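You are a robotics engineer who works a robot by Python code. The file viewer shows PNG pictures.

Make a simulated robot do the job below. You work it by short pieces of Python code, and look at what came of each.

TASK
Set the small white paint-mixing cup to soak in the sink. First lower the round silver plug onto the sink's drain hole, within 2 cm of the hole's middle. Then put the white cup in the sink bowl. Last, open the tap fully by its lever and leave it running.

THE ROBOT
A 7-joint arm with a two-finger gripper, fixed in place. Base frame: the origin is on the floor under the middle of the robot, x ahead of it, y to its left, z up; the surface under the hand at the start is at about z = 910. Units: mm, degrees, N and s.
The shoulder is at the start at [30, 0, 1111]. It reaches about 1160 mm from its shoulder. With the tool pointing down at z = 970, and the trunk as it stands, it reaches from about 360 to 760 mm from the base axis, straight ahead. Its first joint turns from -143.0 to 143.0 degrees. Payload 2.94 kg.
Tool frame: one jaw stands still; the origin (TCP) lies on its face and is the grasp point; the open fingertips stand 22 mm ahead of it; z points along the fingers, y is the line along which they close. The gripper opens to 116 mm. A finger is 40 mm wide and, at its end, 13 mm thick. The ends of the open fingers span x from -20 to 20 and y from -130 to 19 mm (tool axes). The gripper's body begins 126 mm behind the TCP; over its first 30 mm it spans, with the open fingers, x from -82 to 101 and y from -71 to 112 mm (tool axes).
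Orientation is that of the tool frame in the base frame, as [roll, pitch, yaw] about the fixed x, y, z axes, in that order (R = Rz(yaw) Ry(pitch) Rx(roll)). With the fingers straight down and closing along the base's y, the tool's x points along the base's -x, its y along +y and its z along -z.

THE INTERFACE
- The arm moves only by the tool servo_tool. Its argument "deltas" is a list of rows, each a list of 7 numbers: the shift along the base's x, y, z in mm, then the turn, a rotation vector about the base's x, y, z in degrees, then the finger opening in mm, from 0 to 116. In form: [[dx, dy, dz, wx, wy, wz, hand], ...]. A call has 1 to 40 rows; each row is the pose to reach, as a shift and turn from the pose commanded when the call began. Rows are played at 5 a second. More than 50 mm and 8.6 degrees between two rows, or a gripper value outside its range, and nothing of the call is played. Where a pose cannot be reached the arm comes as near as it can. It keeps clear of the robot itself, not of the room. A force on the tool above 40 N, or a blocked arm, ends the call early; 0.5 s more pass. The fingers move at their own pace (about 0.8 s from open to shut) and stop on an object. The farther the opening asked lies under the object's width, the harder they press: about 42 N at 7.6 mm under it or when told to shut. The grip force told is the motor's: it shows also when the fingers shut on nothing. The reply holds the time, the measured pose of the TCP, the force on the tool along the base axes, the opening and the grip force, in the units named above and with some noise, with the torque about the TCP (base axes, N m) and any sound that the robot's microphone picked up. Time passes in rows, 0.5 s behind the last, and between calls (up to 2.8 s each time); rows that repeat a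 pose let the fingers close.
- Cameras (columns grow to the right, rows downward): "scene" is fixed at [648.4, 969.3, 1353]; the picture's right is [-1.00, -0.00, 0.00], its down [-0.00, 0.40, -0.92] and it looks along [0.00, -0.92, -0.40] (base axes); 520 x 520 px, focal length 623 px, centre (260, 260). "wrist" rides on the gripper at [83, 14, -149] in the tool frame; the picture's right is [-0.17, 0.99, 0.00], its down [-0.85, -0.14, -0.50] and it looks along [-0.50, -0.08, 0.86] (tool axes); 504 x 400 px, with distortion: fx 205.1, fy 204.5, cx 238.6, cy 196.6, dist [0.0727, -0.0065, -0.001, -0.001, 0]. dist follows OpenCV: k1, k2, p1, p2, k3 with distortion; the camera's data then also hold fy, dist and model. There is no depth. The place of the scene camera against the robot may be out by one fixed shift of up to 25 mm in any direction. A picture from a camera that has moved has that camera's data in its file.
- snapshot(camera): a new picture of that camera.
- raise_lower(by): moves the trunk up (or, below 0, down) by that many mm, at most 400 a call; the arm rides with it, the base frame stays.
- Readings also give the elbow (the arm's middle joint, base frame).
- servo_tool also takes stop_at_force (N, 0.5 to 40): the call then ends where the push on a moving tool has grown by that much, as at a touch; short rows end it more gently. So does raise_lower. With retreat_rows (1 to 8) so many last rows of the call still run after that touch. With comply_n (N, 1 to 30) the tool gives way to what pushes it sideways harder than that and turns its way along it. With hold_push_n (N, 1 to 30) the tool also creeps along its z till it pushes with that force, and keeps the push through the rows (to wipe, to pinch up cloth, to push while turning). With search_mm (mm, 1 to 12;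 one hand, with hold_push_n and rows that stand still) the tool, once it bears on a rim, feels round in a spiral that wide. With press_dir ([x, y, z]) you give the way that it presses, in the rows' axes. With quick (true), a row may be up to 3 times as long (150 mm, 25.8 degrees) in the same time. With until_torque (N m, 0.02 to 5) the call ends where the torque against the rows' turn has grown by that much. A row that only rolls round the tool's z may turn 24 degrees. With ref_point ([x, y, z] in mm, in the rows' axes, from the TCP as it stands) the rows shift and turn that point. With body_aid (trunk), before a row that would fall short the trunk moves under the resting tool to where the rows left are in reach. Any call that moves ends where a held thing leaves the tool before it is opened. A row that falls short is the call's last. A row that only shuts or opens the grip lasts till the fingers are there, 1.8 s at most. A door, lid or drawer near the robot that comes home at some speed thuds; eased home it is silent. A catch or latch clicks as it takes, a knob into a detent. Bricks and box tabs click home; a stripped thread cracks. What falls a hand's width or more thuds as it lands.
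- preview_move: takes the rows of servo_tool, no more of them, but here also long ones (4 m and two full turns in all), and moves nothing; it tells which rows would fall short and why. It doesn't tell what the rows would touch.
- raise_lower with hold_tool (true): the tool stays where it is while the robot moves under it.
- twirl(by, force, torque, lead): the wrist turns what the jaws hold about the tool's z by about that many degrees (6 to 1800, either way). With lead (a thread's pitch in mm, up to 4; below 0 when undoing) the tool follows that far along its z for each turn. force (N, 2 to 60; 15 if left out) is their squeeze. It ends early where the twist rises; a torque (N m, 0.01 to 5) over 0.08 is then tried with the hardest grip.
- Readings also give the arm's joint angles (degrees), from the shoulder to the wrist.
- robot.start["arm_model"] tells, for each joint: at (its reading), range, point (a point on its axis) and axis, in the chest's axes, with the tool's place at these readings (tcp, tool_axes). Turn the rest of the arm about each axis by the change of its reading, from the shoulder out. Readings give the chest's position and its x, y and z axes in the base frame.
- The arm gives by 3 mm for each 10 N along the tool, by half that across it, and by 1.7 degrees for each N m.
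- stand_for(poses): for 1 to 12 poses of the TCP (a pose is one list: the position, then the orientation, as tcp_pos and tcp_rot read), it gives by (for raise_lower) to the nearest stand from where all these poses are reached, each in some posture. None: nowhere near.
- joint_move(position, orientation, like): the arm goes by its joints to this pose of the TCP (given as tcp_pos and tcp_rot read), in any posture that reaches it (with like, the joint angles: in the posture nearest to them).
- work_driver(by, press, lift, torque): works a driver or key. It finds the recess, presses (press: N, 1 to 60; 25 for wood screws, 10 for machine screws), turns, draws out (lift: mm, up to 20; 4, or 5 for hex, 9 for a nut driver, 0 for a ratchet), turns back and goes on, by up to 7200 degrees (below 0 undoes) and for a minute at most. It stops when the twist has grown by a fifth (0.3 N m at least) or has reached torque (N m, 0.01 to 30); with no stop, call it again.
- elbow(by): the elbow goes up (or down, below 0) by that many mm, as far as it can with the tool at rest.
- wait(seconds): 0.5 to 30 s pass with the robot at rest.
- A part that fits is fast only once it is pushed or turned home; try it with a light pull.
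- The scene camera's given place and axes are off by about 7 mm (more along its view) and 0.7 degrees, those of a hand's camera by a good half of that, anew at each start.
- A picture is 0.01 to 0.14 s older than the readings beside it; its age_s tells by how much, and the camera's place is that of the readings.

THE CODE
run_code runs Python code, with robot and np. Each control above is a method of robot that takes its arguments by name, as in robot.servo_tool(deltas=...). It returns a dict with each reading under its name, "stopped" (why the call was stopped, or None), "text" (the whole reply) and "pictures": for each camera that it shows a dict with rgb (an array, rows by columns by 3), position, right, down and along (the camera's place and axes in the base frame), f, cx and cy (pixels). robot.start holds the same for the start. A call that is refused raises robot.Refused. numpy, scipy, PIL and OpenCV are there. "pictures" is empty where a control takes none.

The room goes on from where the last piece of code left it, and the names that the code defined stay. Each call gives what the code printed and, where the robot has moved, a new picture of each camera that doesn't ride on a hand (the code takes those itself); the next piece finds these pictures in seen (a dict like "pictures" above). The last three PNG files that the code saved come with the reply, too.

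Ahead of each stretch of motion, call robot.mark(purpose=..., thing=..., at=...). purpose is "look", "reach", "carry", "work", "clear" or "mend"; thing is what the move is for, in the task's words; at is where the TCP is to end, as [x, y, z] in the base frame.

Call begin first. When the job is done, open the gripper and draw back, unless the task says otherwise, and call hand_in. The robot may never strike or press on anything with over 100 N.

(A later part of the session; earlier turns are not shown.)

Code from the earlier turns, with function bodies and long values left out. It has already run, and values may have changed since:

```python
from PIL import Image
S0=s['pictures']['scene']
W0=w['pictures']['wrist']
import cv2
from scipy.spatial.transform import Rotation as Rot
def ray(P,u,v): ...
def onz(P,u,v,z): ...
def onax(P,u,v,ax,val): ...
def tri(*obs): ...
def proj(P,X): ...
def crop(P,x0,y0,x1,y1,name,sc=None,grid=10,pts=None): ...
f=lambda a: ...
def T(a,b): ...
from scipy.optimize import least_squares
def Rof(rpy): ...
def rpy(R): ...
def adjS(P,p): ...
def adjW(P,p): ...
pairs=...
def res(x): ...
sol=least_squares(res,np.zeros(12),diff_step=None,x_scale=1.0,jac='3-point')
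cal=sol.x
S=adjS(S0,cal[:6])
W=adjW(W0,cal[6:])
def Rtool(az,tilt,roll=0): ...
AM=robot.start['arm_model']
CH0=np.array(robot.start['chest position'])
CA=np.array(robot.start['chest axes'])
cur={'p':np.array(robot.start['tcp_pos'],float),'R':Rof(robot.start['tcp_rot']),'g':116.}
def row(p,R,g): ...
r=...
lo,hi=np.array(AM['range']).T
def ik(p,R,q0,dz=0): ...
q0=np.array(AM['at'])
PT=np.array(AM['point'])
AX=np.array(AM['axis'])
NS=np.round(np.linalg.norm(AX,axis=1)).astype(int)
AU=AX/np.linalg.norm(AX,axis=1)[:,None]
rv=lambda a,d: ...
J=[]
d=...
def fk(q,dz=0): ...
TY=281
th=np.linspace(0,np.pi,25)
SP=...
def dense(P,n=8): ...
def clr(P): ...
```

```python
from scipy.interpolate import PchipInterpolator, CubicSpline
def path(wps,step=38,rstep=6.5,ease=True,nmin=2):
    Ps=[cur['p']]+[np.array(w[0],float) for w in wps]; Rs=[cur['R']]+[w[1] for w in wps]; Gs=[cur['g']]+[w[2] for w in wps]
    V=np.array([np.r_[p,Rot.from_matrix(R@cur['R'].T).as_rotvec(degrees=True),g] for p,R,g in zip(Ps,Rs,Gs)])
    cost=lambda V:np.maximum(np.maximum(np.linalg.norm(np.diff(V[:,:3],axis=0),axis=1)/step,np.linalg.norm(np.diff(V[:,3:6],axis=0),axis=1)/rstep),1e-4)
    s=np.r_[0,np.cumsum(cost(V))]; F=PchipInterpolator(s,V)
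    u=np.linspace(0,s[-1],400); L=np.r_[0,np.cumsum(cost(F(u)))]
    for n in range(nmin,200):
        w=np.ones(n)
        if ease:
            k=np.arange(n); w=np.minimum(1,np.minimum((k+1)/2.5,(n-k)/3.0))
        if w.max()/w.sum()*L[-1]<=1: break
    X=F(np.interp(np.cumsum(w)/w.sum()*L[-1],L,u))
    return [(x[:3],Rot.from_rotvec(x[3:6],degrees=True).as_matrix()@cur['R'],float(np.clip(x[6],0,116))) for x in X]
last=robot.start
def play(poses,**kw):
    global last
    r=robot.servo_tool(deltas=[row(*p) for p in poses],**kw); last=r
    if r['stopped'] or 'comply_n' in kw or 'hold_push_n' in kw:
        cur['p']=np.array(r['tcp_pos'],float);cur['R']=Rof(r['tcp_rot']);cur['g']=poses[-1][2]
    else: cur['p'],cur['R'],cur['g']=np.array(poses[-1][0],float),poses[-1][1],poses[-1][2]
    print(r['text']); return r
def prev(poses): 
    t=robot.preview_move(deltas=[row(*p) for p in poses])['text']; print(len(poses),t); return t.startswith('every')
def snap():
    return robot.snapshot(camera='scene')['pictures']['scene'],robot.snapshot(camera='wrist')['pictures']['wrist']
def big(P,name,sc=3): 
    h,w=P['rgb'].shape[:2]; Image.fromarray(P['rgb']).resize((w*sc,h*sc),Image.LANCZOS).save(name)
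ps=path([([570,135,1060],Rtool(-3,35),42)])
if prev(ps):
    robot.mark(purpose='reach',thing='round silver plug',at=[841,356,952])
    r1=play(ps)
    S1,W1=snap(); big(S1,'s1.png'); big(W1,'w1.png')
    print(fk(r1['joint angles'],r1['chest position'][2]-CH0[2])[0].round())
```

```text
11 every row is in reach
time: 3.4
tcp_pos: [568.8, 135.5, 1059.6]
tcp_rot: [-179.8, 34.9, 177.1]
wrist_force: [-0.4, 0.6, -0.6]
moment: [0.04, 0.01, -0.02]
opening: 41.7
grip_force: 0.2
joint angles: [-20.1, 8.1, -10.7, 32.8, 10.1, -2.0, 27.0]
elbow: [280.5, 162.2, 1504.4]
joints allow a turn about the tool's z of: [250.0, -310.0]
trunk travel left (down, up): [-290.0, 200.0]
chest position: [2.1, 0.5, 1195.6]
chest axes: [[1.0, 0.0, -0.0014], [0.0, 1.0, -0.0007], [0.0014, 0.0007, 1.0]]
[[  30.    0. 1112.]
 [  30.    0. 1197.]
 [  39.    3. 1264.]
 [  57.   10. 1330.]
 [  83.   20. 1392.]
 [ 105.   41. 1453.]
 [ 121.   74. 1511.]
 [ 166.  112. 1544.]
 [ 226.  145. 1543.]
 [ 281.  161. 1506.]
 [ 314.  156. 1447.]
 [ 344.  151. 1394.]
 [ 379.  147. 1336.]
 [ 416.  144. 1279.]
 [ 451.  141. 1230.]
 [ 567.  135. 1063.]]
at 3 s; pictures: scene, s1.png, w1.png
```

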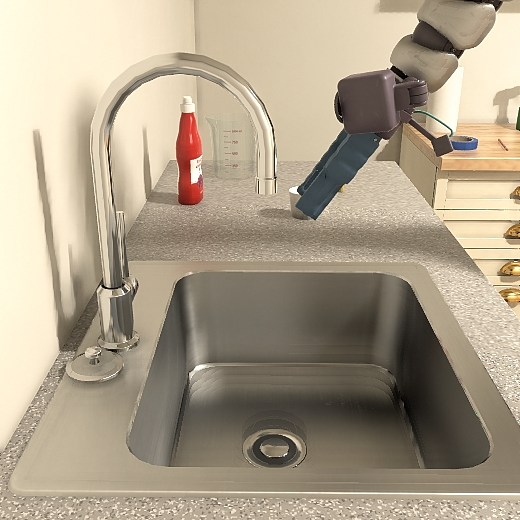

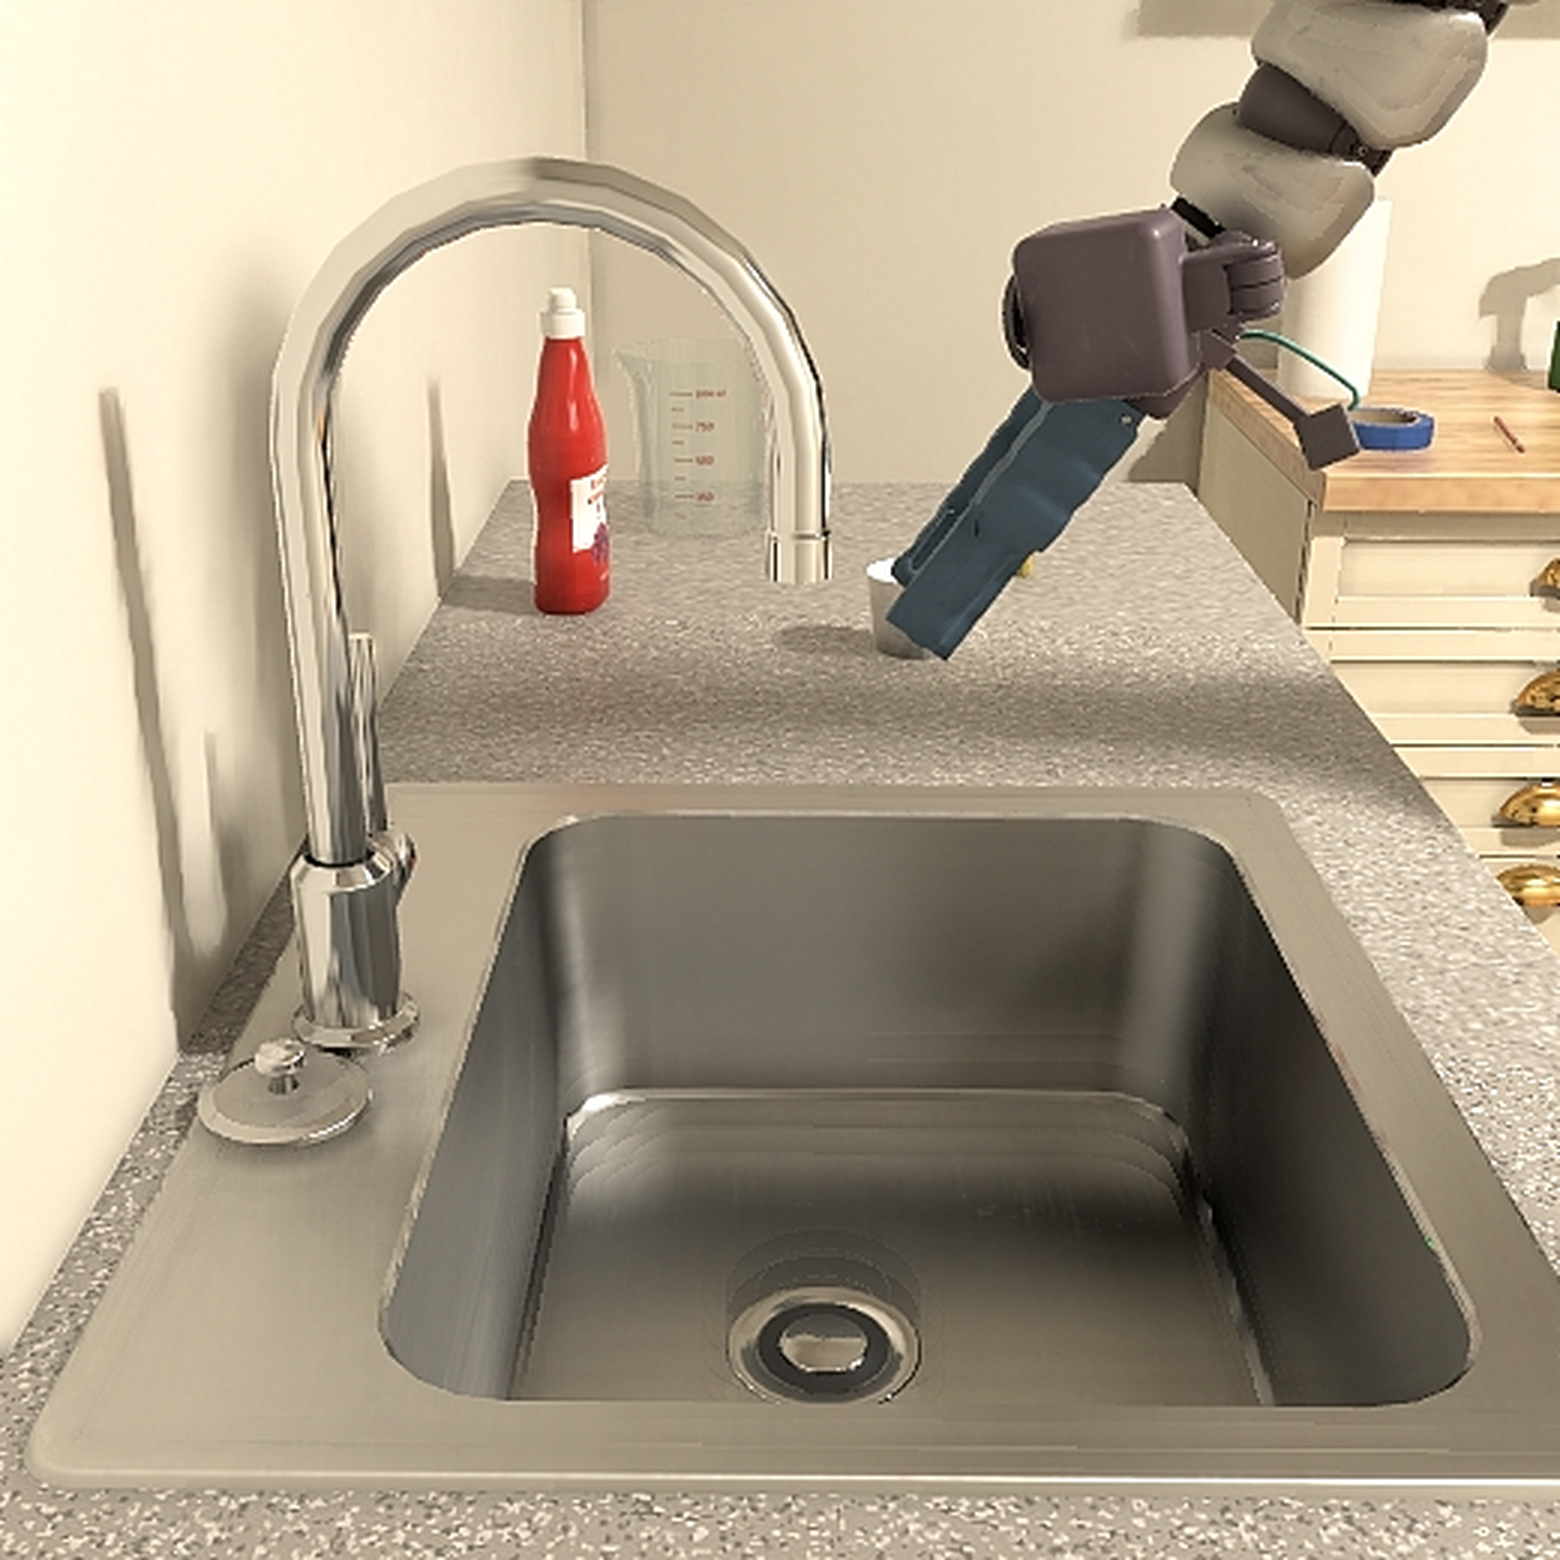

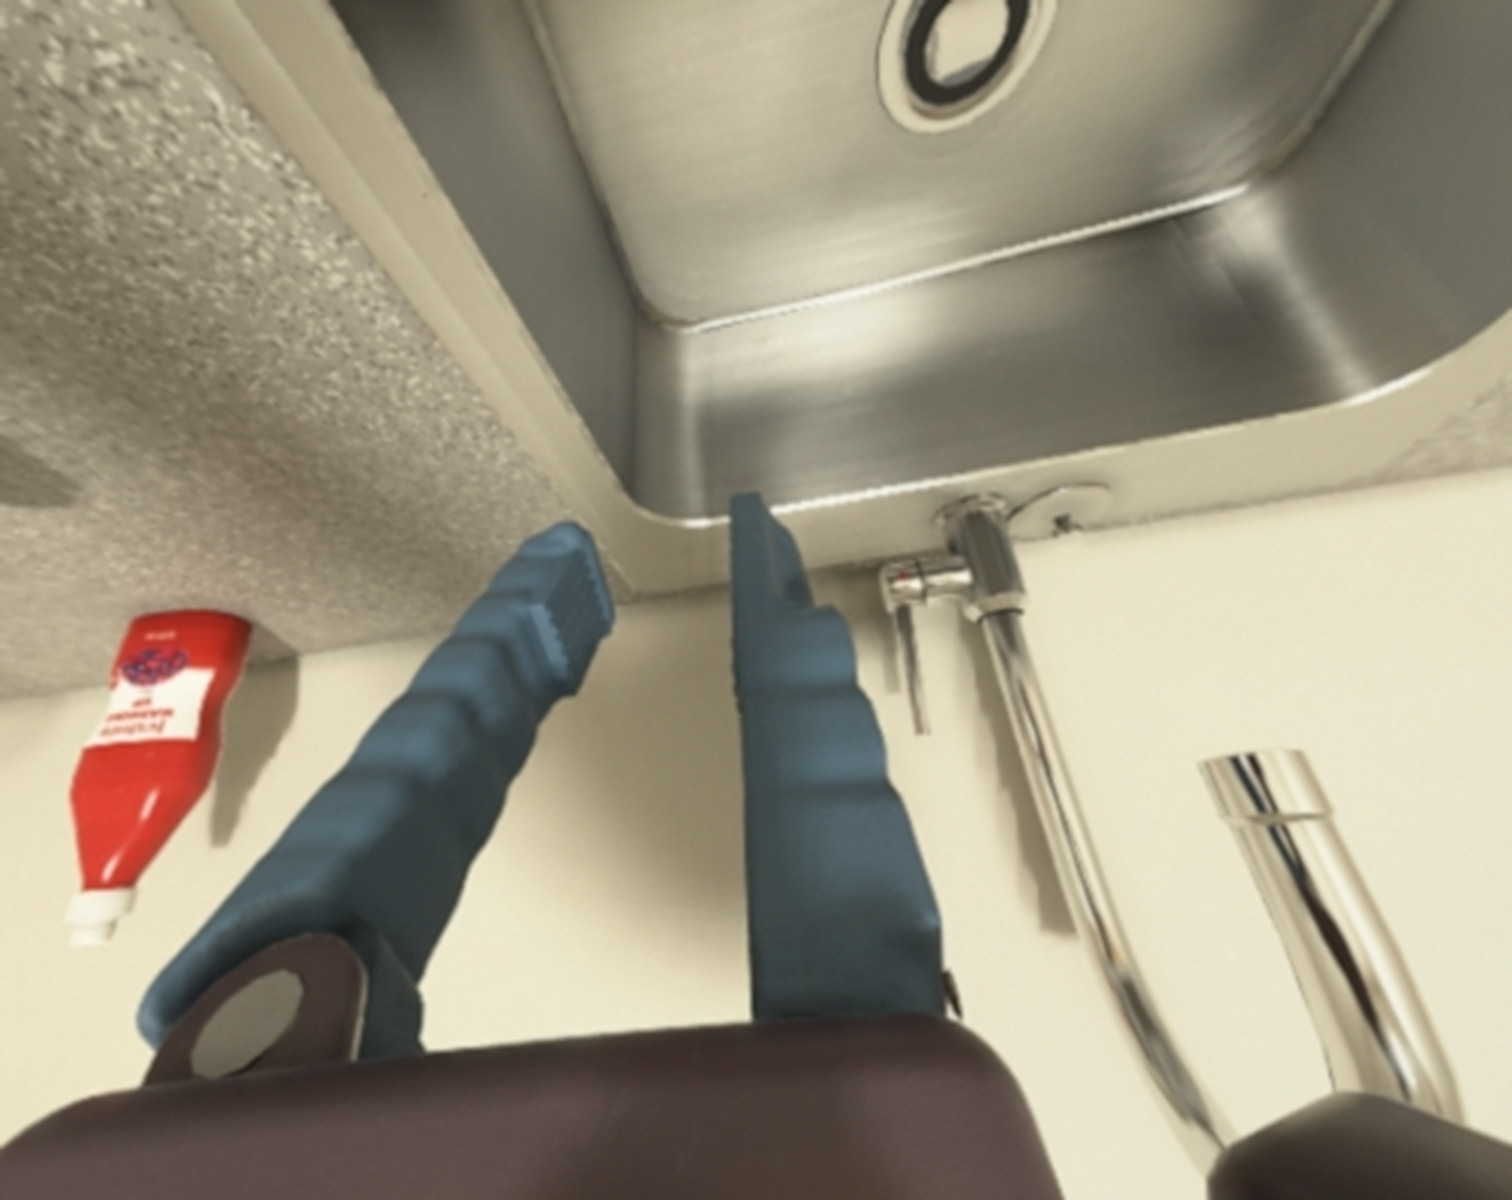

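```python
crop(W1,280,145,390,255,'a.png')
crop(W1,270,0,370,60,'b.png')
crop(S1,280,150,360,230,'c.png')
```

```text
a.png scale 10 origin 280 145
b.png scale 12 origin 270 0
c.png scale 15 origin 280 150
at 3 s; pictures: a.png, b.png, c.png
```

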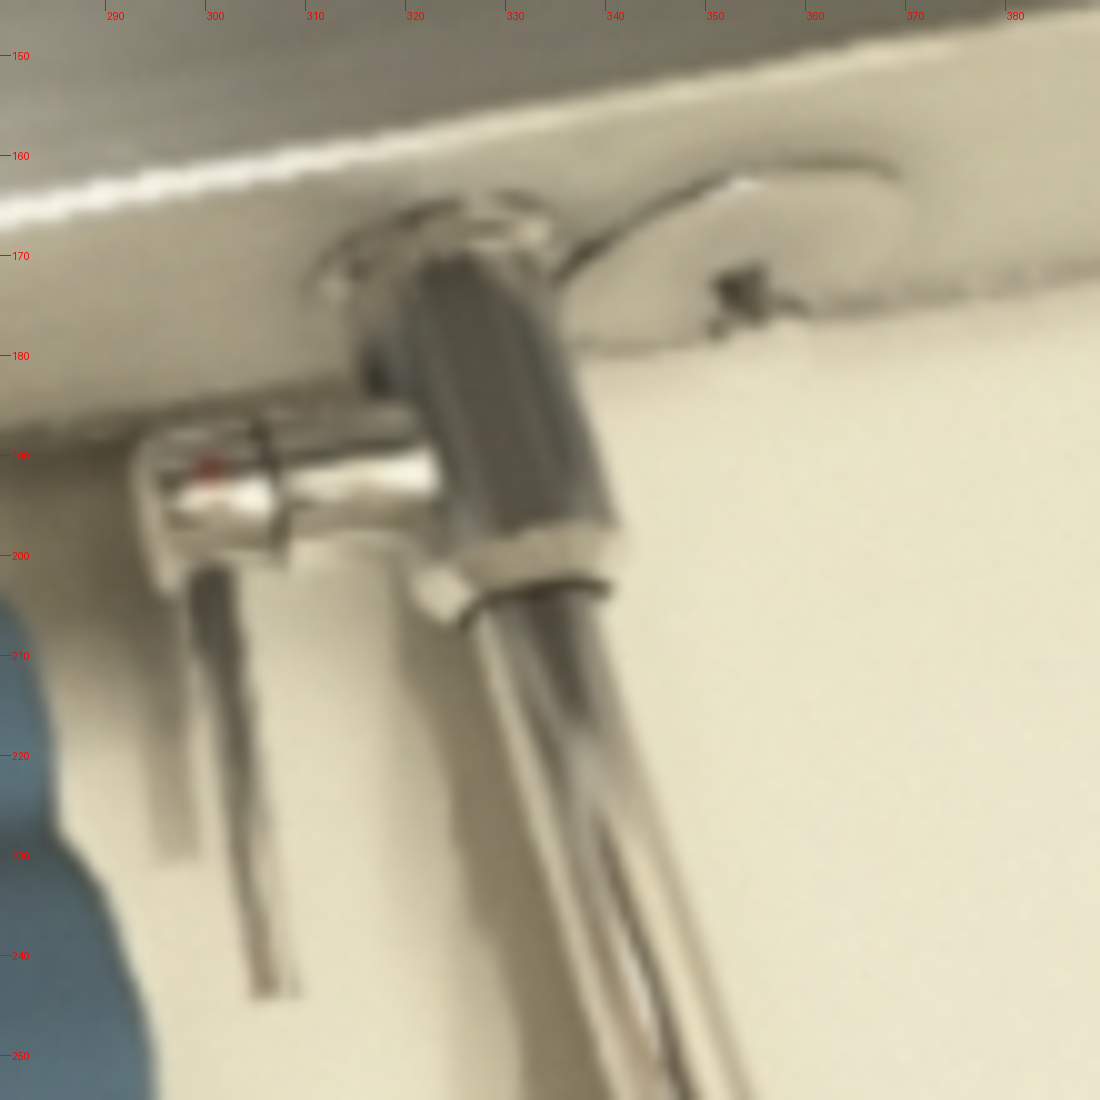

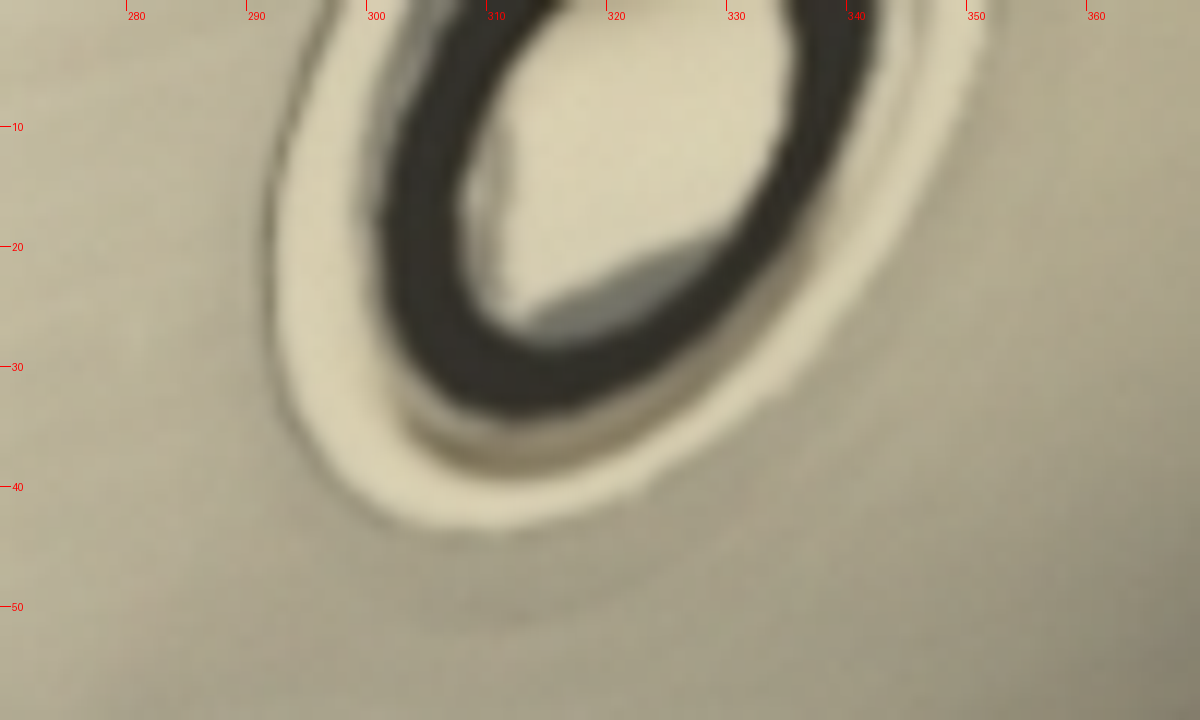

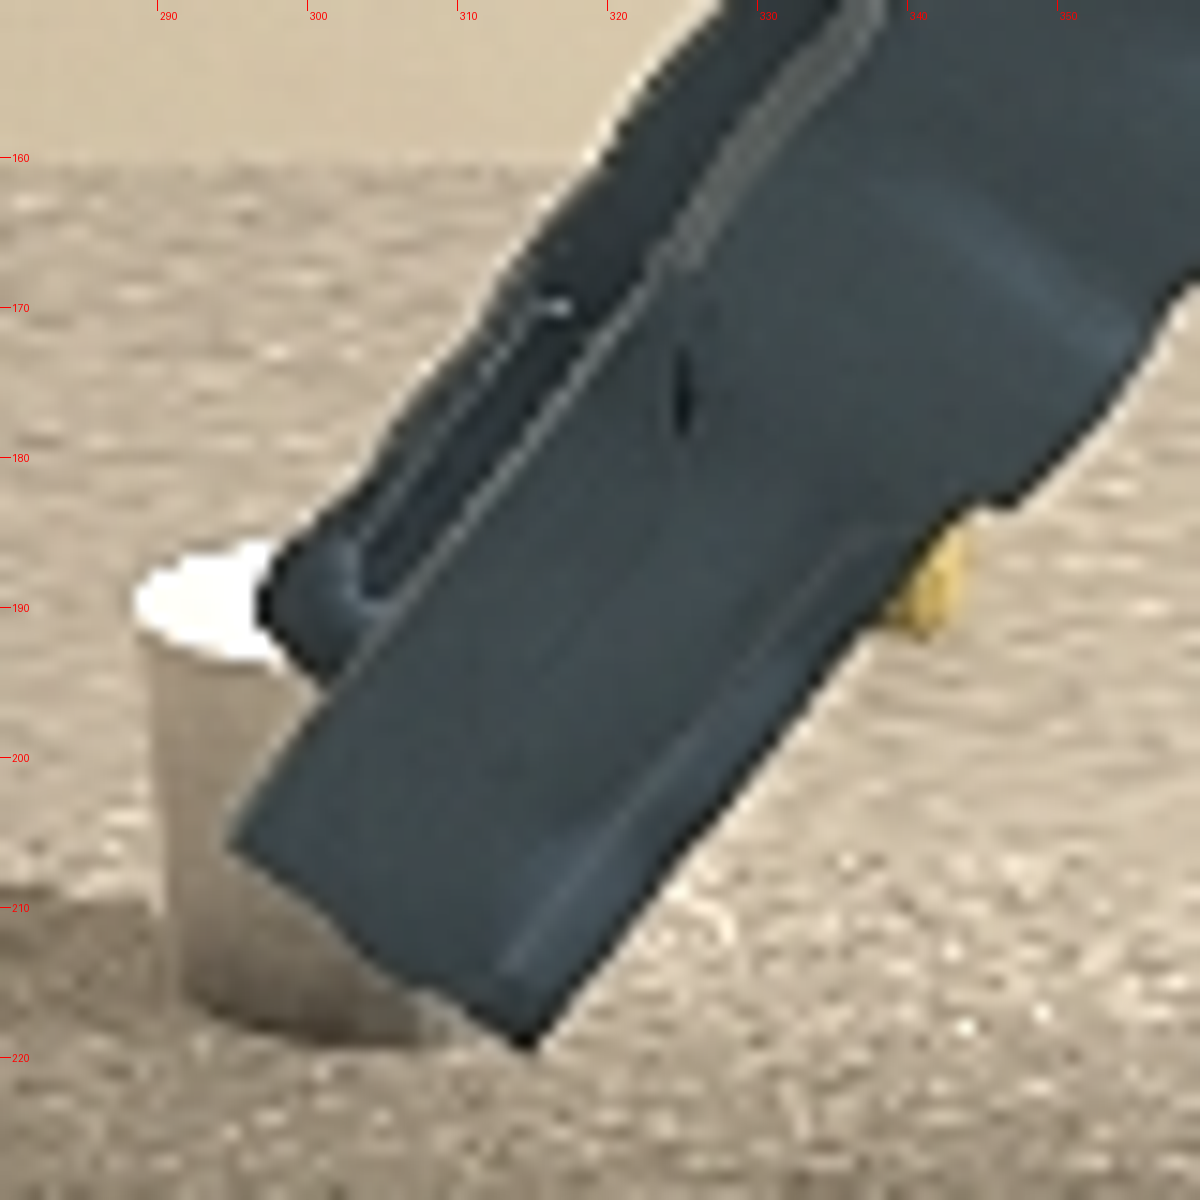

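```python
crop(S1,230,410,320,480,'d.png')
crop(W0,395,95,455,155,'e.png')
crop(W0,195,130,265,200,'g.png')
```

```text
d.png scale 13 origin 230 410
e.png scale 20 origin 395 95
g.png scale 17 origin 195 130
at 3 s; pictures: d.png, e.png, g.png
```

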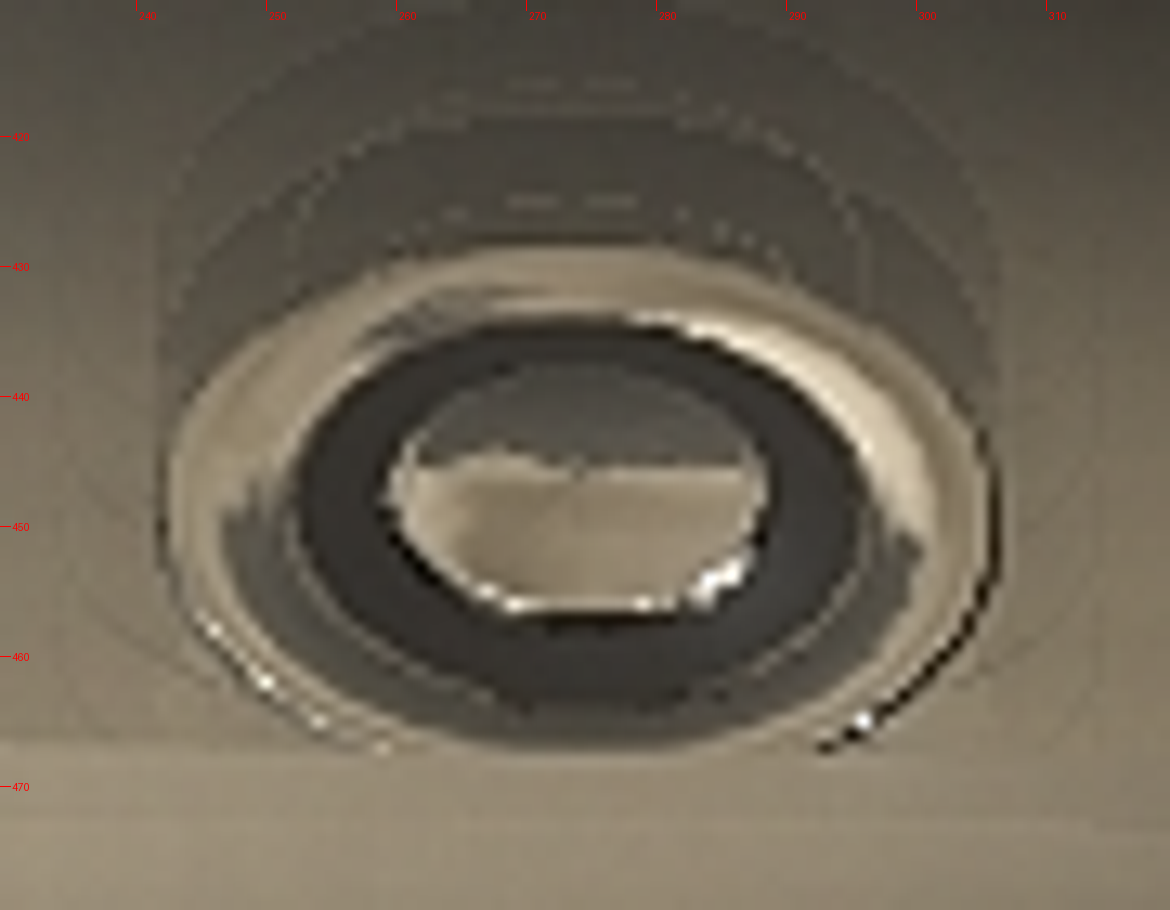

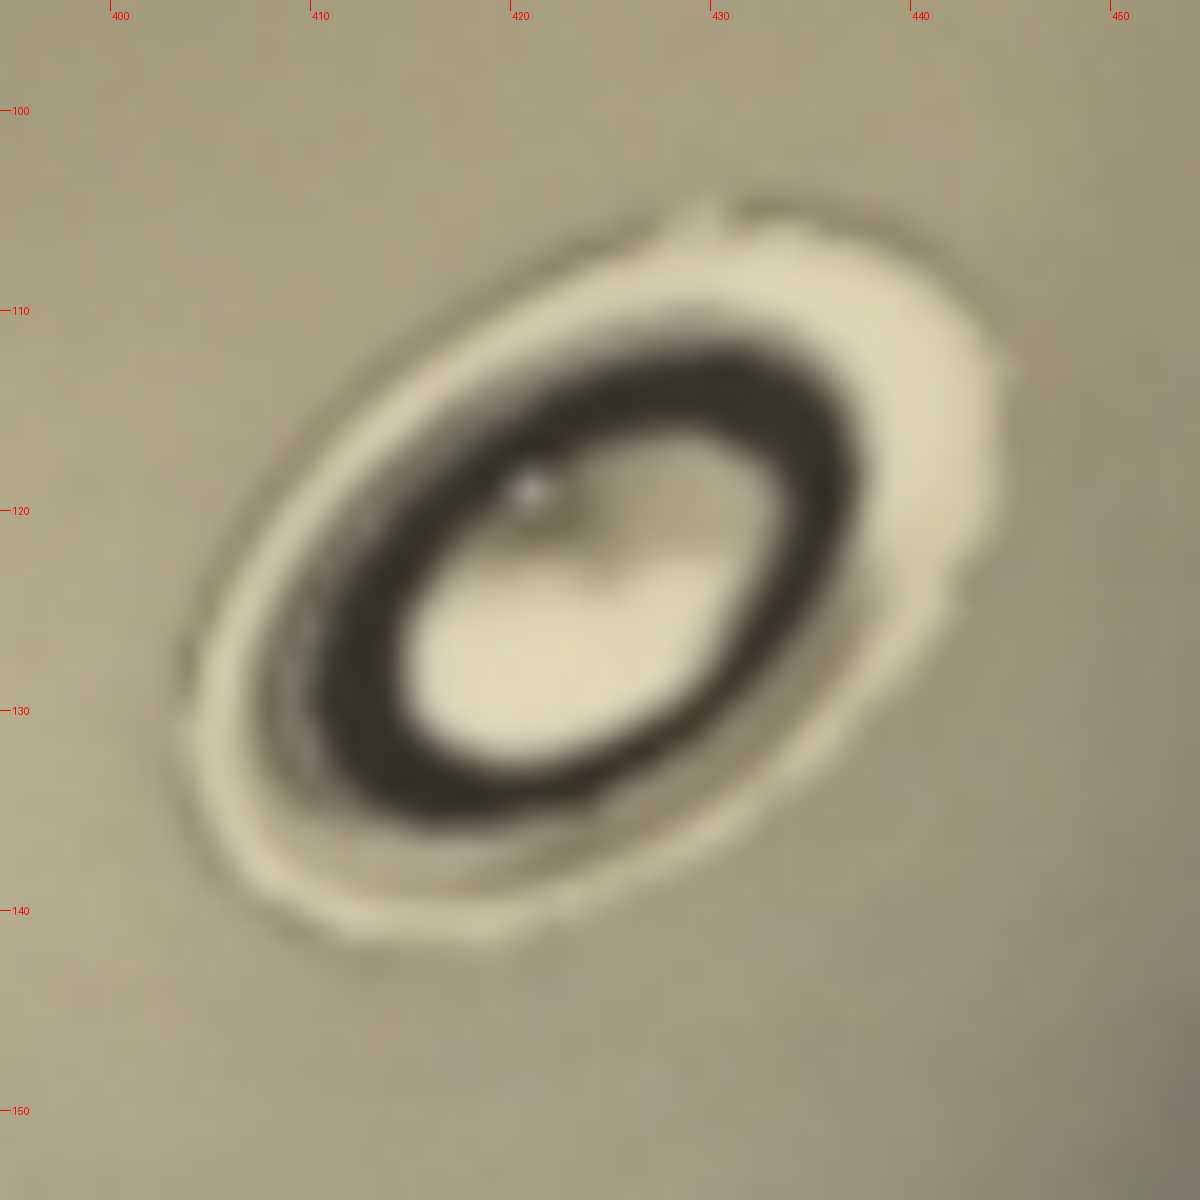

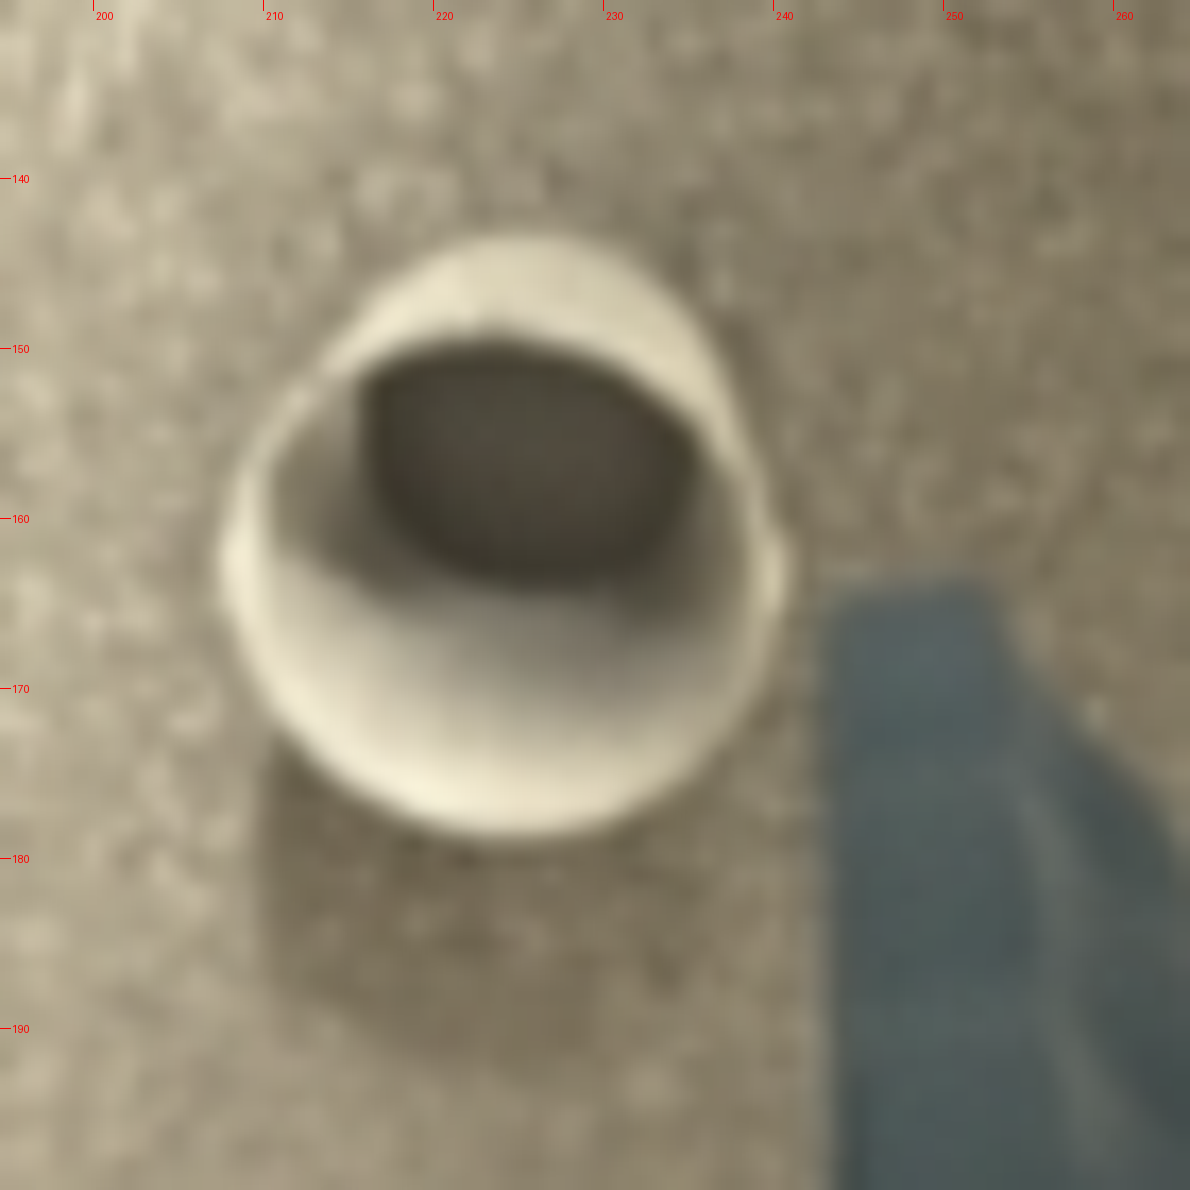

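```python
VIEWS={'S':S0,'W0':W0,'W1':W1}
OBS={'cup':{'S':(303.7,189.7),'W0':(224.2,163.8)},
'drain':{'S':(274.2,448.9),'W0':(423.7,123.8),'W1':(322.3,9.5)},
'levertip':{'S':(119.3,212),'W0':(492.5,283.5),'W1':(307,244.3)},
'red':{'S':(137,287),'W0':(447,236.3),'W1':(300.5,191.5)},
'bottle':{'S':(187,97),'W0':(190,328),'W1':(30,313)},
'outlet':{'S':(265.8,191),'W1':(416.5,251.5)},
'collar':{'S':(112.5,284.5),'W0':(493,252.5),'W1':(333,205.7)},
'stem':{'S':(94,362),'W0':(488.3,230),'W1':(353.3,173)},
}
TOBS=[(robot.start,[0,6,22],(336.5,97.3)),(r1,[-18,6,22],(294.6,206)),(r1,[18,8,22],(315,220))]
def bundle():
    global cal,PTS
    names=list(OBS)
    X0=np.array([tri(*[(VIEWS[v],*uv) for v,uv in OBS[n].items()])[0] for n in names])
    def res(x):
        V={k:(adjS(P,x[:6]) if k=='S' else adjW(P,x[6:12])) for k,P in VIEWS.items()}
        r=list(x[:3]/15)+list(x[3:6]/0.5)+list(x[6:9]/3)+list(x[9:12]/0.3)
        for n,X in zip(names,x[12:].reshape(-1,3)):
            for v,uv in OBS[n].items(): r+=list((proj(V[v],X)[0]-uv)/0.7)
        for rr,pt,uv in TOBS: r+=list((proj(V['S'],np.array(rr['tcp_pos'])+Rof(rr['tcp_rot'])@pt)[0]-uv)/0.8)
        return np.array(r)
    s=least_squares(res,np.r_[np.zeros(12),X0.ravel()],jac='3-point',loss='soft_l1'); cal=s.x[:12]; PTS=dict(zip(names,s.x[12:].reshape(-1,3)))
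    print(cal.round(2)); print(s.fun[12:].round(1))
    for n in names: print(n,PTS[n].round(1))
bundle()
cS=lambda P:adjS(P,cal[:6]); cW=lambda P:adjW(P,cal[6:])
def totool(r,X): return (Rof(r['tcp_rot']).T@(np.array(X)-r['tcp_pos'])).round(1)
for a,b in (((303.5,190),(204,206)),((315.5,170),(192,229))):
    X,e=tri((cS(S1),*a),(cW(W1),*b)); print(totool(r1,X),e)
tp=lambda r,L:np.array(r['tcp_pos'])+np.array(L)@Rof(r['tcp_rot']).T
crop(W1,150,150,290,250,'a.png',pts=proj(cW(W1),tp(r1,[[18,0,22],[-18,0,22],[18,8,22],[0,0,0],[0,-41.7,0]])))
```

```text
[ -2.51  22.98 -15.07   0.26   0.27   0.1   -0.86   3.11 -10.1   -0.13
  -0.45  -0.18]
[-0.4 -0.2  0.  -0.5  0.2  0.2  0.2 -0.5 -0.2  0.4  0.4  0.5 -0.2  0.7
  0.1  0.3  0.2  0.4  0.   0.2 -0.1  0.5  0.2  0.5  0.4  1.6 -0.5 -0.7
  0.1  0.2 -0.   0.2 -0.5 -0.8 -0.1 -1.9  0.3 -0.3 -0.2 -0.3 -0.1 -0.2
  0.2 -0.6 -0.2 -1.2  0.4 -0.2 -0.1  0.3]
cup [ 558.7 -227.2  963.4]
drain [624.4 287.9 738.1]
levertip [ 831.   217.6 1067.6]
red [814.1 226.1 962.4]
bottle [ 799.3 -326.9 1130.4]
outlet [ 639.6  284.3 1118.3]
collar [832.3 285.  995.8]
stem [847.2 348.9 921.7]
[-14.6 -37.1   5.7] [0.9, 0.9]
[-16.6 -42.7 -27.3] [0.4, 0.4]
a.png scale 8 origin 150 150
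at 3 s; pictures: a.png
```

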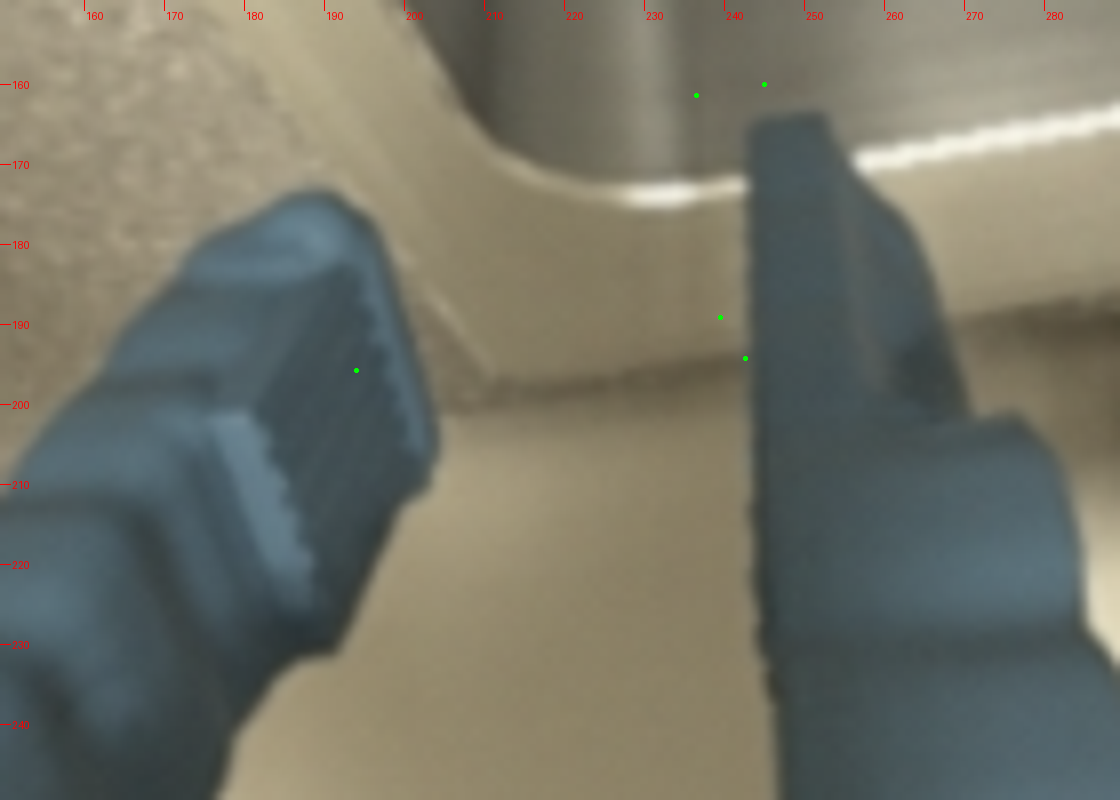

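```python
TY=285
SP=np.array([[832,TY,z] for z in np.arange(915,1166,10)]+[[736+96*np.cos(a),TY,1168+96*np.sin(a)] for a in th]+[[640,TY,z] for z in np.arange(1168,1116,-5)])
BOX={'palm':([-35,-75,-205],[35,50,-115]),'side':([-88,40,-225],[35,118,-120]),'cam':([62,-5,-172],[103,33,-128]),'fix':([-21,0,-125],[21,19,22])}
def boxpts(lo_,hi_,n=5): return np.array(np.meshgrid(*[np.linspace(a,b,n) for a,b in zip(lo_,hi_)])).reshape(3,-1).T
def dbox(X,lo_,hi_): return np.linalg.norm(np.maximum(0,np.maximum(np.array(lo_)-X,X-np.array(hi_))),axis=1)
SK=dict(x0=414,x1=776,y0=58,y1=510,r=50,top=913,floor=742)
def dsink(X):
    X=np.atleast_2d(X);c=np.array([SK['x0']+SK['x1'],SK['y0']+SK['y1']])/2;h=np.array([SK['x1']-SK['x0'],SK['y1']-SK['y0']])/2-SK['r']
    q=np.abs(X[:,:2]-c)-h; ins=-(np.linalg.norm(np.maximum(q,0),axis=1)+np.minimum(q.max(1),0)-SK['r'])
    up=X[:,2]-SK['top']
    return np.where(up>0,np.hypot(up,np.maximum(ins,0)),ins+up*0.05)
def check(ps,verbose=True,dz=None,q=None):
    q=np.array(last['joint angles']) if q is None else q; dz=last['chest position'][2]-CH0[2] if dz is None else dz
    for p,R,g in ps:
        q,e=ik(np.array(p),R,q,dz);P=fk(q,dz)[0]
        B=dict(BOX);B['mov']=([-20,-g-22,-120],[20,-g,12])
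        L=(SP-p)@R
        hs={k:round(dbox(L,*b).min()-12) for k,b in B.items()}
        hk={k:round(dsink(p+boxpts(*b)@R.T).min()) for k,b in B.items()}
        a=min(hs,key=hs.get);b=min(hk,key=hk.get)
        if verbose: print(np.round(p),'e',round(e),'arm-spout',round(clr(P))-55,'hand-spout',a,hs[a],'| arm-sink',round(dsink(dense(P[6:-1])).min())-55,'hand-sink',b,hk[b],q.round())
    return q
Rg=Rtool(-9,47)
ps=path([([572,290,1020],Rtool(-6,42),42),([625,400,1000],Rg,42),([735,390,990],Rg,42),([805,366,982],Rg,42)])
check(ps);prev(ps)
```

```text
[ 570.  149. 1056.] e 0 arm-spout 166 hand-spout side 57 | arm-sink 255 hand-sink mov 125 [-22.   9. -12.  33.  12.  -2.  29.]
[ 570.  177. 1048.] e 0 arm-spout 152 hand-spout side 55 | arm-sink 244 hand-sink mov 126 [-25.  10. -14.  32.  17.  -2.  32.]
[ 570.  211. 1039.] e 0 arm-spout 140 hand-spout side 59 | arm-sink 231 hand-sink mov 137 [-27.  11. -18.  31.  23.  -1.  36.]
[ 571.  246. 1030.] e 0 arm-spout 135 hand-spout side 64 | arm-sink 219 hand-sink cam 149 [-28.  11. -24.  30.  28.   0.  42.]
[ 572.  281. 1022.] e 0 arm-spout 136 hand-spout side 75 | arm-sink 207 hand-sink cam 136 [-26.  12. -30.  27.  31.   2.  51.]
[ 576.  316. 1015.] e 0 arm-spout 141 hand-spout fix 89 | arm-sink 196 hand-sink cam 125 [-21.  13. -36.  24.  21.   5.  70.]
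[ 586.  351. 1010.] e 0 arm-spout 146 hand-spout mov 88 | arm-sink 188 hand-sink cam 116 [-17.  14. -36.  21.  -1.   8.  90.]
[ 602.  382. 1005.] e 0 arm-spout 151 hand-spout mov 89 | arm-sink 182 hand-sink cam 109 [-14.  17. -35.  17. -15.  12. 100.]
[630. 400. 999.] e 0 arm-spout 141 hand-spout palm 84 | arm-sink 180 hand-sink fix 107 [-12.  20. -32.  14. -28.  15. 103.]
[666. 398. 995.] e 0 arm-spout 115 hand-spout palm 56 | arm-sink 183 hand-sink fix 107 [-11.  22. -29.  13. -35.  15. 101.]
[702. 394. 993.] e 0 arm-spout 90 hand-spout palm 38 | arm-sink 182 hand-sink fix 84 [-11.  23. -26.  11. -40.  16.  98.]
[738. 390. 990.] e 0 arm-spout 70 hand-spout palm 32 | arm-sink 181 hand-sink fix 57 [-12.  25. -22.  10. -44.  17.  93.]
[772. 380. 986.] e 0 arm-spout 52 hand-spout palm 27 | arm-sink 182 hand-sink fix 43 [-14.  27. -19.   8. -47.  17.  88.]
[794. 371. 983.] e 0 arm-spout 42 hand-spout mov 20 | arm-sink 184 hand-sink fix 40 [-15.  28. -17.   7. -48.  17.  84.]
[805. 366. 982.] e 0 arm-spout 39 hand-spout mov 9 | arm-sink 183 hand-sink fix 39 [-15.  28. -16.   6. -48.  17.  81.]
15 every row is in reach
at 3 s; pictures: scene
```

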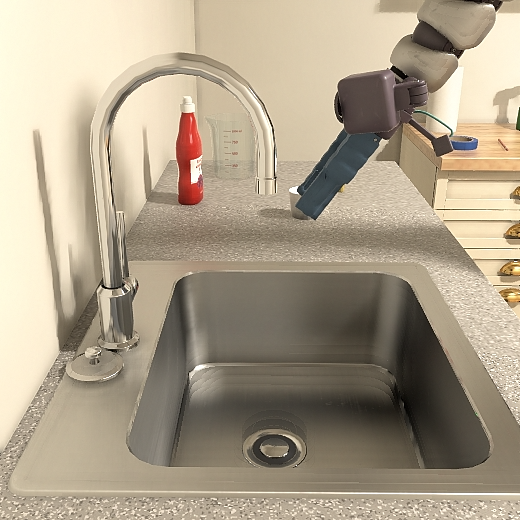

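```python
ps=path([([575,290,1018],Rtool(-6,42),36),([630,398,998],Rg,32),([725,392,988],Rg,32),([790,377,980],Rg,32)])
if prev(ps):
    robot.mark(purpose='reach',thing='round silver plug',at=[845,360,952])
    r2=play(ps)
    S2,W2=snap(); big(S2,'s2.png'); big(W2,'w2.png')
    P=fk(r2['joint angles'],r2['chest position'][2]-CH0[2])[0]; print(P.round(),clr(P))
```

```text
14 every row is in reach
time: 7.4
tcp_pos: [790.4, 377.3, 981.6]
tcp_rot: [179.9, 46.8, 170.8]
wrist_force: [0.2, 0.6, 0.4]
moment: [-0.02, 0.05, -0.02]
opening: 31.7
grip_force: 0.2
joint angles: [-11.7, 27.9, -19.1, 6.4, -46.8, 17.5, 83.9]
elbow: [414.9, 274.0, 1288.9]
joints allow a turn about the tool's z of: [100.0, -250.0]
trunk travel left (down, up): [-290.0, 200.0]
chest position: [2.9, 2.5, 1194.7]
chest axes: [[1.0, 0.0, -0.0022], [0.0, 1.0, -0.0015], [0.0022, 0.0015, 1.0]]
[[  30.    0. 1111.]
 [  30.    0. 1196.]
 [  61.    7. 1256.]
 [ 116.   18. 1294.]
 [ 183.   32. 1302.]
 [ 241.   66. 1309.]
 [ 285.  119. 1314.]
 [ 329.  171. 1313.]
 [ 373.  222. 1304.]
 [ 416.  271. 1287.]
 [ 459.  319. 1263.]
 [ 497.  361. 1241.]
 [ 546.  393. 1206.]
 [ 598.  405. 1164.]
 [ 641.  398. 1123.]
 [ 788.  374.  984.]] 100.81096375974599
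at 7 s; pictures: scene, s2.png, w2.png
```

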